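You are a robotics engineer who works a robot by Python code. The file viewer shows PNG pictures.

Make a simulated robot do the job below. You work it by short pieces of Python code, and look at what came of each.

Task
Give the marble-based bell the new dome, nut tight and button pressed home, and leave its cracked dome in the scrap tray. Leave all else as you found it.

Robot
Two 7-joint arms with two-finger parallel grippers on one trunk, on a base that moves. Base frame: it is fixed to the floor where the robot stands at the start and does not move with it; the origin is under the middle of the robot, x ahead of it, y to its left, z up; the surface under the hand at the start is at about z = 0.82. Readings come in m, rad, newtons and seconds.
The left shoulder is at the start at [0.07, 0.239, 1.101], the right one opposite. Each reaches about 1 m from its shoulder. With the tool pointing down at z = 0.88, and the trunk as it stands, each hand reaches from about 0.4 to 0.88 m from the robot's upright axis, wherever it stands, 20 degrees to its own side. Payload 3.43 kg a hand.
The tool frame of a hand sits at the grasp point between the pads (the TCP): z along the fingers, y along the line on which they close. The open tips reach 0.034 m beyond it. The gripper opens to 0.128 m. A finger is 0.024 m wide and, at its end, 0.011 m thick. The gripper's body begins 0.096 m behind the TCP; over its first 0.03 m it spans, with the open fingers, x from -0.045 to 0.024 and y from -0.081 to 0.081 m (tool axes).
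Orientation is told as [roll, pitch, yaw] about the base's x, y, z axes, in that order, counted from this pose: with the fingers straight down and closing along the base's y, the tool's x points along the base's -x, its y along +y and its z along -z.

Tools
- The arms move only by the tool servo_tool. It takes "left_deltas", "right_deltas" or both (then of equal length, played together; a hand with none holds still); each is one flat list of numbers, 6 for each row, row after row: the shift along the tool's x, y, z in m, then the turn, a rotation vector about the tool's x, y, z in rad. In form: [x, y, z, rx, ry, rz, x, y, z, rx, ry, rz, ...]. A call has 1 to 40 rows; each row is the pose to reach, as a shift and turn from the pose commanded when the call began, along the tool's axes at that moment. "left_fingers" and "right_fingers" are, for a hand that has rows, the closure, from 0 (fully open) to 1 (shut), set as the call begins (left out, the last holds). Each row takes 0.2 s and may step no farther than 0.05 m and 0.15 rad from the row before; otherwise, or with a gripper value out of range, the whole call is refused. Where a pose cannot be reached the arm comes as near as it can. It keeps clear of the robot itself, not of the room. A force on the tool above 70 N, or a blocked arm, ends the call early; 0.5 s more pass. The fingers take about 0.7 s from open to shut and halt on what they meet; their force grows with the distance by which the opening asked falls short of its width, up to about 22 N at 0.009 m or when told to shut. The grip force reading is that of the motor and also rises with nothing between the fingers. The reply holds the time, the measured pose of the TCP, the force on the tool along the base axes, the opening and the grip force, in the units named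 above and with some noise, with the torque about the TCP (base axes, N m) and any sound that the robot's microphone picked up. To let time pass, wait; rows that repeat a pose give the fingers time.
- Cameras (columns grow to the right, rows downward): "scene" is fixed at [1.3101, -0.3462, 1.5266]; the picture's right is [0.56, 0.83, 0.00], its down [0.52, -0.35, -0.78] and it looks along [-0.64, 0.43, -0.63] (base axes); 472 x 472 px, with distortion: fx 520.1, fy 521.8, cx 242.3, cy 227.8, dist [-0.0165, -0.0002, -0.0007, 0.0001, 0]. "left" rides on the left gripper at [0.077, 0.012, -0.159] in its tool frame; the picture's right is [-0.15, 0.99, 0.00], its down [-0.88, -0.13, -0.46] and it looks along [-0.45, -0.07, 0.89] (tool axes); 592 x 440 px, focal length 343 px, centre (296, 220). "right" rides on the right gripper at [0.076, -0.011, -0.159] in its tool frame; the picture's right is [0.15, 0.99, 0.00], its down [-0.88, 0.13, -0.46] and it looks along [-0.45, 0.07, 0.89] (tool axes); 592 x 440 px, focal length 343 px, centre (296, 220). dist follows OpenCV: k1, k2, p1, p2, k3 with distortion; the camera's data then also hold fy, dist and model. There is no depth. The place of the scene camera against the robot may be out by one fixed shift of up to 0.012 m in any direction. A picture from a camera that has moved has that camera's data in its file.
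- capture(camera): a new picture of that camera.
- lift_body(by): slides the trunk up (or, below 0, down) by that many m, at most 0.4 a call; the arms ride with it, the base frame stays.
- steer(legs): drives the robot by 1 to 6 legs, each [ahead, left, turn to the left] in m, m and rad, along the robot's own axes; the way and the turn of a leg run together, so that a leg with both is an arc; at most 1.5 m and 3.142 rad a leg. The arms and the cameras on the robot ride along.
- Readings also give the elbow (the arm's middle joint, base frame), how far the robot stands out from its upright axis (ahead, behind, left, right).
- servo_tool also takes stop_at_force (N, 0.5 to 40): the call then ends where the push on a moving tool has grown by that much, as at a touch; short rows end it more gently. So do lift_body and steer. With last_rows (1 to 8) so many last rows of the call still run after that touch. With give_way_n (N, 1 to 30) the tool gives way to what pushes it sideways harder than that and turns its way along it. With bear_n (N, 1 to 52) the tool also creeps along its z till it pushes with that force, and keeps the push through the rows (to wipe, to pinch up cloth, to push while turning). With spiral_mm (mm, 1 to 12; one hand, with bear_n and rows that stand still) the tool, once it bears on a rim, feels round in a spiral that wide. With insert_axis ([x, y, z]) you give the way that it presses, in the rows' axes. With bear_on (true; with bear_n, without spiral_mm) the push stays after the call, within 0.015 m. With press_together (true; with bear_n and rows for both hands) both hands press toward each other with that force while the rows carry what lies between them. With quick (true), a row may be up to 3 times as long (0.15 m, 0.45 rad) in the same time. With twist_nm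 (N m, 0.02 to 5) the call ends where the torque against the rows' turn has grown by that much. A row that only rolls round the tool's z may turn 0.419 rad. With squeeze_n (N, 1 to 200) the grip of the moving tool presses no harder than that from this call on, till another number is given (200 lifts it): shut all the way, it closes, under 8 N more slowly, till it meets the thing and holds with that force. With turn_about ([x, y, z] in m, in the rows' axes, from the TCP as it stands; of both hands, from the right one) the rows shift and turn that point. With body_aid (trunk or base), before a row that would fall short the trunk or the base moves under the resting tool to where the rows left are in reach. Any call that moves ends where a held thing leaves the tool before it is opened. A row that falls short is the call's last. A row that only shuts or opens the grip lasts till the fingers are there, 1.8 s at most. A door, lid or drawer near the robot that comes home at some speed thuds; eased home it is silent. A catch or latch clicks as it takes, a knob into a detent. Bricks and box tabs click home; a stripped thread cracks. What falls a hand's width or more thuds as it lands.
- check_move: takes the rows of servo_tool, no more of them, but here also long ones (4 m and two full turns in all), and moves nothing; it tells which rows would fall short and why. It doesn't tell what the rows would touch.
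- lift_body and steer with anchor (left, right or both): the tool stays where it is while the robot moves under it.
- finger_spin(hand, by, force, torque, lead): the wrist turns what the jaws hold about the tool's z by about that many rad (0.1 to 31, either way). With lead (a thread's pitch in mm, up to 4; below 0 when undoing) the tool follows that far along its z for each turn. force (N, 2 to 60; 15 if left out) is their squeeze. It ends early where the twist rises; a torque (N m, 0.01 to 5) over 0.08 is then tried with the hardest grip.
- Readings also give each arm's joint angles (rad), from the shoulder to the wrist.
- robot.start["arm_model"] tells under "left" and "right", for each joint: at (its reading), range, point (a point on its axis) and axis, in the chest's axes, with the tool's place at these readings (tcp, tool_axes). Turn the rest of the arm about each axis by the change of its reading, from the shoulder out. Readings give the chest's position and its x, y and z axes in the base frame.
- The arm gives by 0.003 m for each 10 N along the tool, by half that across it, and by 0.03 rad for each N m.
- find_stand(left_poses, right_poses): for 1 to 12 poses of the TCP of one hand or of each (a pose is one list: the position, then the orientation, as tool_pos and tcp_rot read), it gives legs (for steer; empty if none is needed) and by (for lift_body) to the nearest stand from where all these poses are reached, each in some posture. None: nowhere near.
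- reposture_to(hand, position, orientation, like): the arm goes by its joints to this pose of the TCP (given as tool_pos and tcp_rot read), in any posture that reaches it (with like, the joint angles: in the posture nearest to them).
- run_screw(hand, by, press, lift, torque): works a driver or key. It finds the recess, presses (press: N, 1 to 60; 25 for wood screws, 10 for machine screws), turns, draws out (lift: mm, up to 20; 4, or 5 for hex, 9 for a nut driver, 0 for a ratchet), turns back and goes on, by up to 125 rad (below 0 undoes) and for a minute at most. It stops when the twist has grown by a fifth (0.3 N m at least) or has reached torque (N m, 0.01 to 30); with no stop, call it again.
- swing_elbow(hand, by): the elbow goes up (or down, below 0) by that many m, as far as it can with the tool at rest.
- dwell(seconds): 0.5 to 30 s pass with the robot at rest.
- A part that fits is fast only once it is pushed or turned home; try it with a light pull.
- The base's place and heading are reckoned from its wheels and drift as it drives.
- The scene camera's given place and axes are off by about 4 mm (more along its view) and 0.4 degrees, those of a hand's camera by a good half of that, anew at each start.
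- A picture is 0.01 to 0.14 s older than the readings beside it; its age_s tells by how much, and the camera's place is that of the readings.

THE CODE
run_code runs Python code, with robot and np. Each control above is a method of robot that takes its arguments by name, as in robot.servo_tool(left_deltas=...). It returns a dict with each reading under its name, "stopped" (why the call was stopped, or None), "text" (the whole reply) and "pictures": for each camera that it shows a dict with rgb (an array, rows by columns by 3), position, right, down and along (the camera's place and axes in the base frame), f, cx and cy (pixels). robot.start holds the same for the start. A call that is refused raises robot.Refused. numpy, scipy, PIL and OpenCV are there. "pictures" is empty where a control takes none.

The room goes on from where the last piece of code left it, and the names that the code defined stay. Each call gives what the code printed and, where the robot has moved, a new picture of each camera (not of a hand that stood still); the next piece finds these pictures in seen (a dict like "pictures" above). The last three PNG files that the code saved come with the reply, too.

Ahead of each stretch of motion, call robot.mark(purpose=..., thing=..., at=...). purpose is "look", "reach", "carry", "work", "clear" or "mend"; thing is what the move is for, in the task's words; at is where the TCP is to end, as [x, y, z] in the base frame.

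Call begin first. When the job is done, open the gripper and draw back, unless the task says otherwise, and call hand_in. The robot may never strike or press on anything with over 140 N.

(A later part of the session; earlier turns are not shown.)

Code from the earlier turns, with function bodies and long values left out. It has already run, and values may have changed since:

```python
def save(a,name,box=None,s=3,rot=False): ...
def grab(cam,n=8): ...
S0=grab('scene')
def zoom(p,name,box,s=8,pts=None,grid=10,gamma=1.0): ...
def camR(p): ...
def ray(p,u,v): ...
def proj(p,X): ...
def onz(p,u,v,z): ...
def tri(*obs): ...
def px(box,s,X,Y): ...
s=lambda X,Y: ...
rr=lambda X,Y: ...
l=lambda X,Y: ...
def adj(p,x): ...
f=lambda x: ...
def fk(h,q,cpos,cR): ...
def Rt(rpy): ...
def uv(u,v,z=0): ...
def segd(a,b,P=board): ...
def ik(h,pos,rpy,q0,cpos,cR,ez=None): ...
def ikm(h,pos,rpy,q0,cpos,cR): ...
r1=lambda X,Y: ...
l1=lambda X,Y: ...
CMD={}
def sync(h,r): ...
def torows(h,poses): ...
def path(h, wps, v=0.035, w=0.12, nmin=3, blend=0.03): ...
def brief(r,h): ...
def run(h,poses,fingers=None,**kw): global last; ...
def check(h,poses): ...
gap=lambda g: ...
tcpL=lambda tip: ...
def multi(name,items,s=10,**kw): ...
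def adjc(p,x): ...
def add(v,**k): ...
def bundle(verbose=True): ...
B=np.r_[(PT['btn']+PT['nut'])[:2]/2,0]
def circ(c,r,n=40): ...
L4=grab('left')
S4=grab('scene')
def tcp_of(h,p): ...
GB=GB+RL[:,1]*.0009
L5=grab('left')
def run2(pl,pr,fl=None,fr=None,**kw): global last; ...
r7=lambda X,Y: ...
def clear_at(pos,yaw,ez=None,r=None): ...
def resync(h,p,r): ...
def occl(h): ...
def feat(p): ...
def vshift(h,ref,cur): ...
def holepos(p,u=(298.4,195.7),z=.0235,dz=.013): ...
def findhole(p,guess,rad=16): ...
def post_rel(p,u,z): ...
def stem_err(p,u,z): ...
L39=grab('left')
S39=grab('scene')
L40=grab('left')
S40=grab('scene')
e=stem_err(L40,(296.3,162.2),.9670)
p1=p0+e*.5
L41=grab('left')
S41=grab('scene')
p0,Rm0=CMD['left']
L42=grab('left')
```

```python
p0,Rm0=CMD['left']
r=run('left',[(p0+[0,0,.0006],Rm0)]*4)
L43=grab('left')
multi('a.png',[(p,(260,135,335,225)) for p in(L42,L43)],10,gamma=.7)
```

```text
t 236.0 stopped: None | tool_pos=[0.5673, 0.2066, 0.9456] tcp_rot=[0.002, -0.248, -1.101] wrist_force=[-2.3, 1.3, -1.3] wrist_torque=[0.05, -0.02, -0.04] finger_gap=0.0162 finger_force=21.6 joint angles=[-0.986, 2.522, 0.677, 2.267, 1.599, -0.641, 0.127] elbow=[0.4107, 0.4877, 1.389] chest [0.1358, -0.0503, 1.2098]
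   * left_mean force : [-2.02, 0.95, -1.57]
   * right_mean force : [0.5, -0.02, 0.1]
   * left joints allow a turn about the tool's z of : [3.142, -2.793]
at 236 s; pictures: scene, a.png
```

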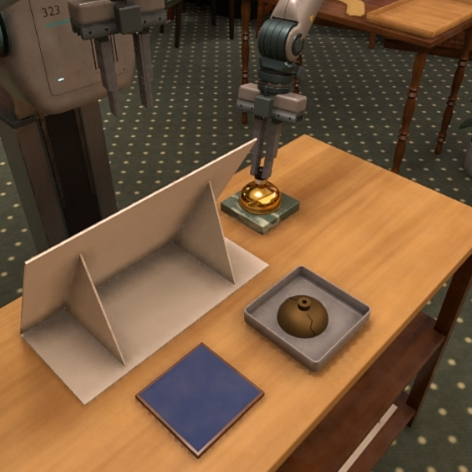

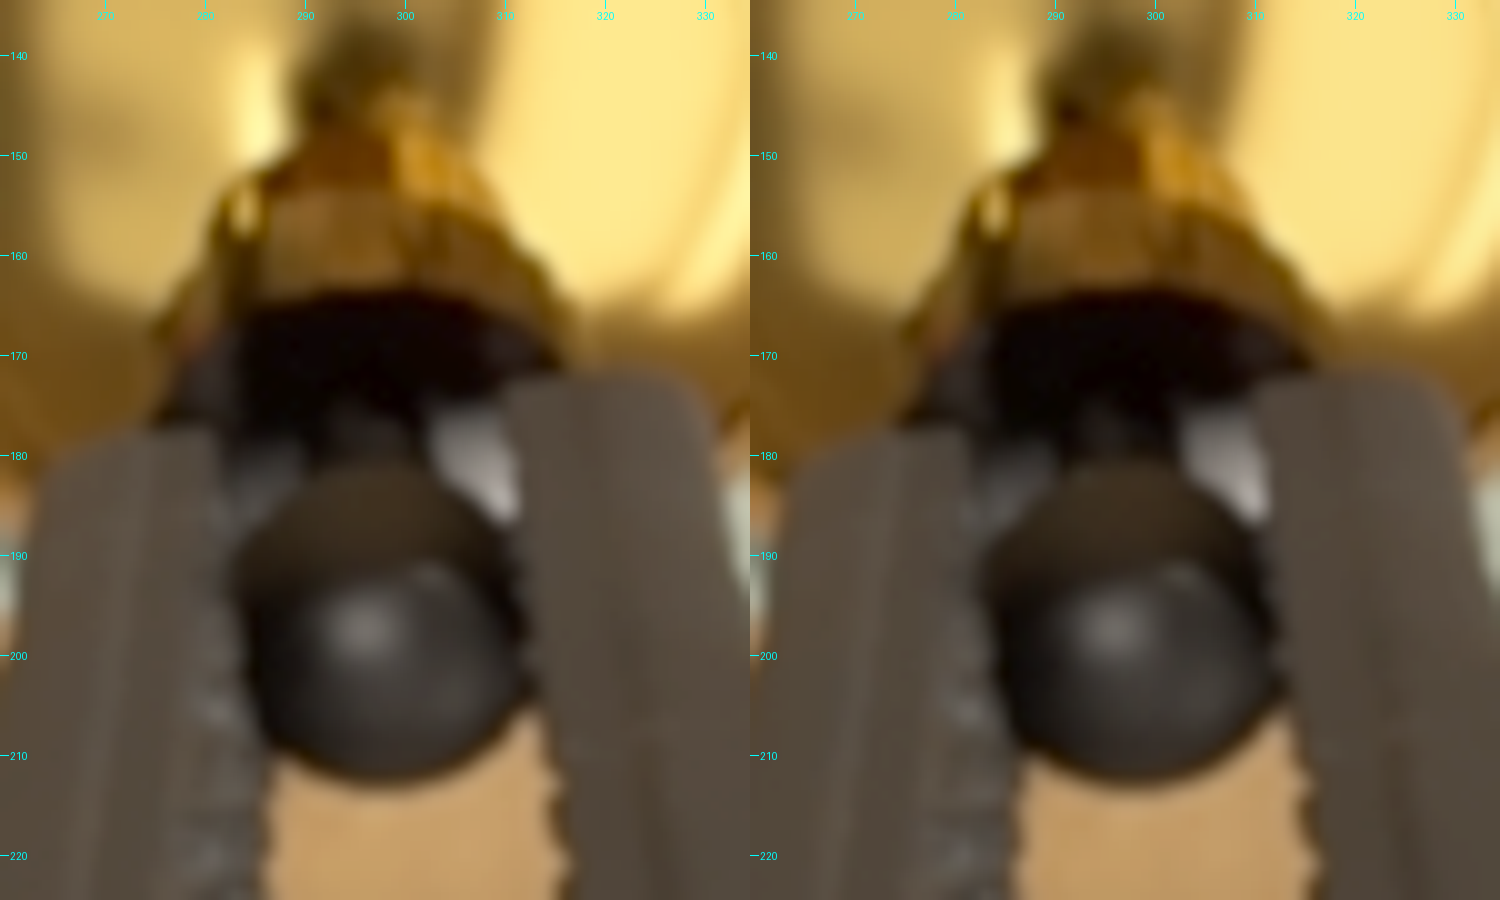

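```python
robot.mark(purpose="clear",thing="button",at=[.55,.37,1.1])
r=run('left',[CMD['left']],fingers=gap(.04))
p0,Rm0=CMD['left']
pl=path('left',[(p0+[-.005,.012,.06],Rm0),(np.array([.55,.37,1.10]),Rt([0,-.3,-.9]))],v=.032,blend=.03)
r=run2(pl,[CMD['right']],fl=0,fr=0)
L44=grab('left');R44=grab('right');S44=grab('scene')
multi('a.png',[(p,(210,155,310,245)) for p in(S0,S44)],8)
multi('b.png',[(p,(0,110,400,472)) for p in(S0,S44)],2,grid=0)
u0,v0=proj(L44,B+[0,0,.88])[0].astype(int);save(L44['rgb'],'c.png',(u0-75,v0-75,u0+75,v0+75),6,True)
```

```text
t 237.3 stopped: None | tool_pos=[0.5669, 0.2072, 0.9452] tcp_rot=[0.0, -0.248, -1.101] wrist_force=[1.4, 0.8, 1.0] wrist_torque=[0.0, -0.01, 0.0] finger_gap=0.0405 finger_force=0.1 joint angles=[-0.986, 2.519, 0.677, 2.267, 1.599, -0.641, 0.126] elbow=[0.4109, 0.4909, 1.3884] chest [0.1361, -0.0505, 1.2098]
   * left_mean force : [-0.16, 0.1, -0.01]
   * right_mean force : [-0.01, 0.14, 0.23]
   * left joints allow a turn about the tool's z of : [3.142, -2.793]
10 every row is in reach
t 240.6 stopped: None | tool_pos=[0.5502, 0.3702, 1.1] tcp_rot=[0.0, -0.302, -0.901] wrist_force=[0.8, 0.1, 0.0] wrist_torque=[0.01, 0.01, 0.0] finger_gap=0.1279 finger_force=0.1 joint angles=[-0.567, 2.058, 0.654, 2.136, 2.028, -1.093, -0.33] elbow=[0.2133, 0.5878, 1.3812] chest [0.1365, -0.0487, 1.2107]
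   * left joints allow a turn about the tool's z of : [2.793, -3.84]
   * right joints allow a turn about the tool's z of : [5.061, -1.745]
t 240.6 stopped: None | tool_pos=[0.5705, -0.0602, 1.1682] tcp_rot=[0.002, -0.004, 0.001] wrist_force=[0.5, 0.4, -0.1] wrist_torque=[0.0, -0.01, 0.0] finger_gap=0.1279 finger_force=0.0 joint angles=[1.857, 0.531, -1.3, 2.162, -1.133, 1.761, -1.227] elbow=[0.6455, -0.3834, 1.3312] chest [0.1365, -0.0487, 1.2107]
   * left joints allow a turn about the tool's z of : [2.793, -3.84]
   * right joints allow a turn about the tool's z of : [5.061, -1.745]
at 241 s; pictures: scene, right, left, a.png, b.png, c.png
```

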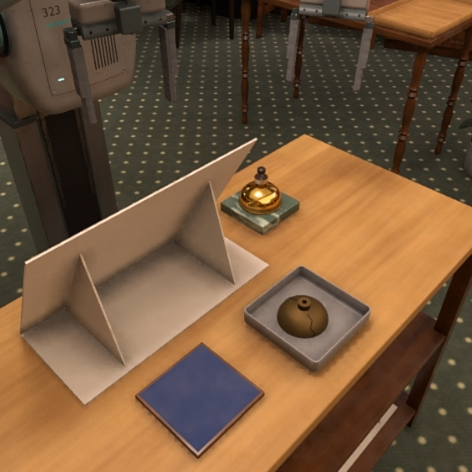

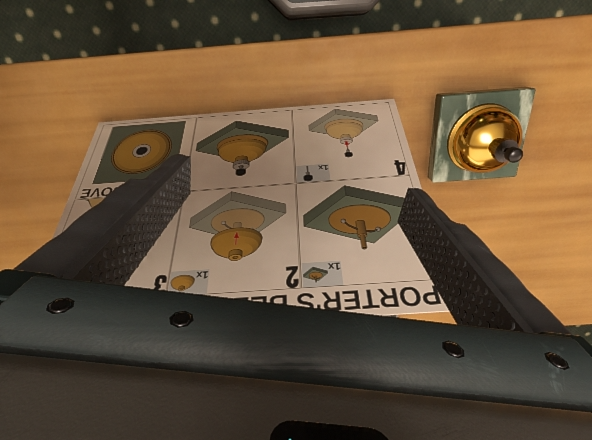

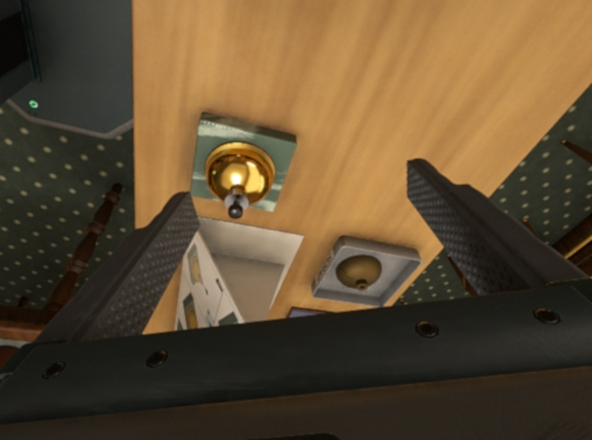

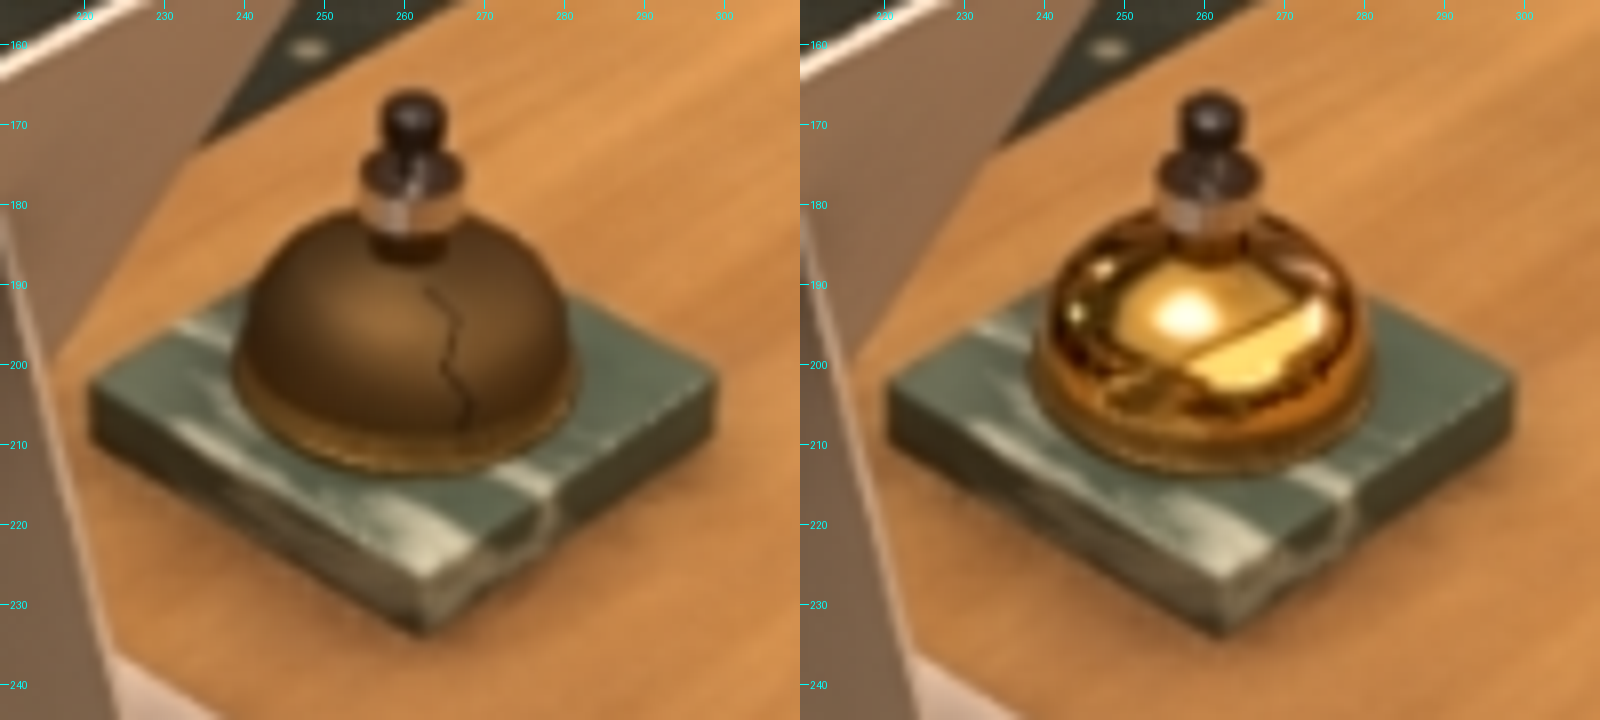

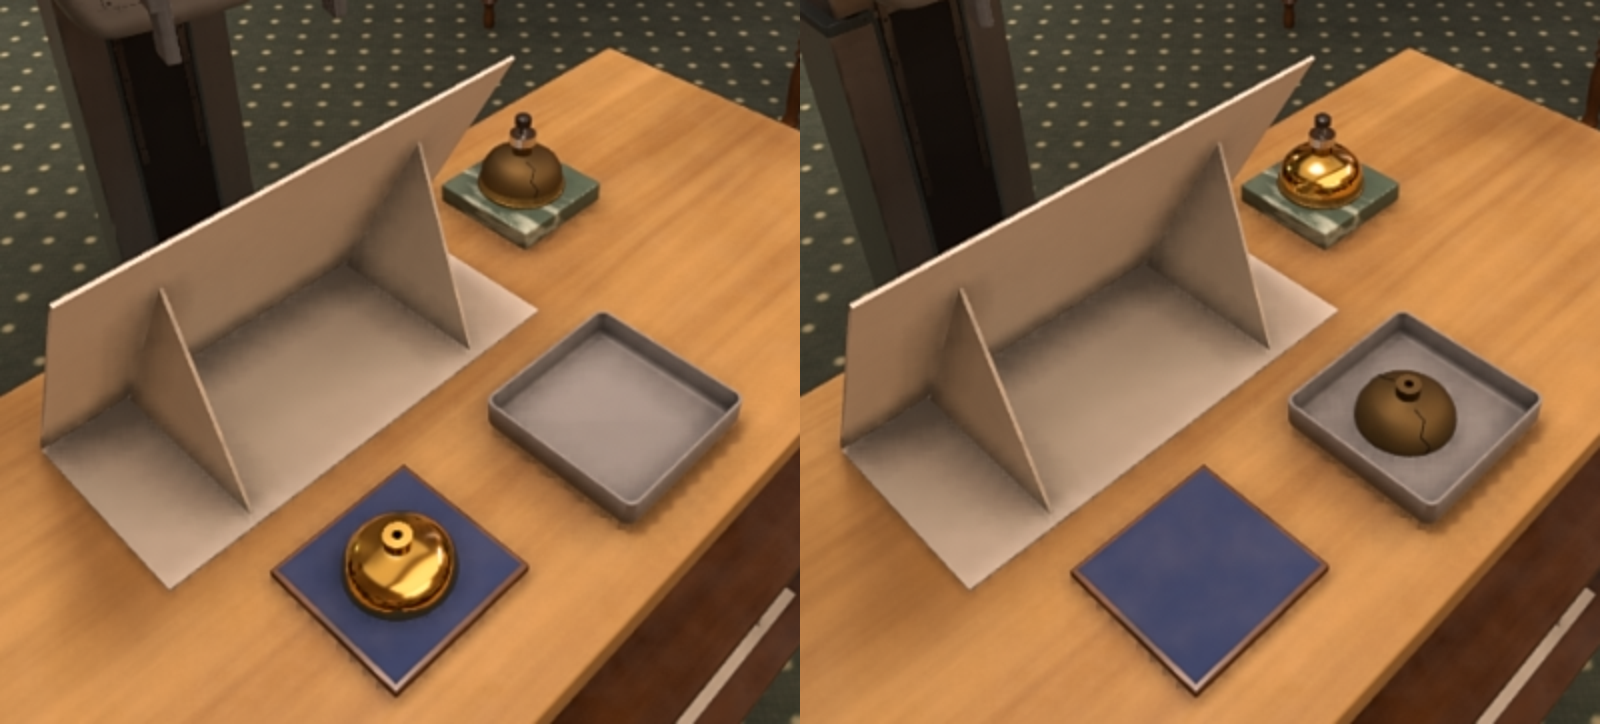

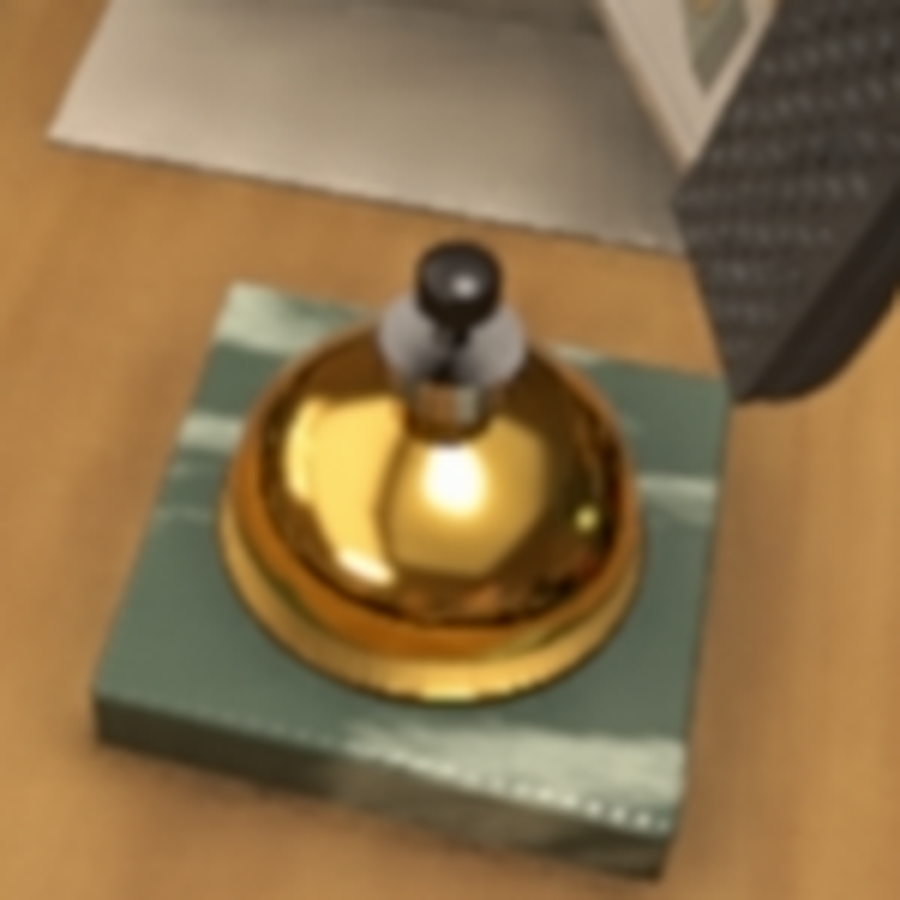

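Request:
hand_in()

```text
Handed in.
```

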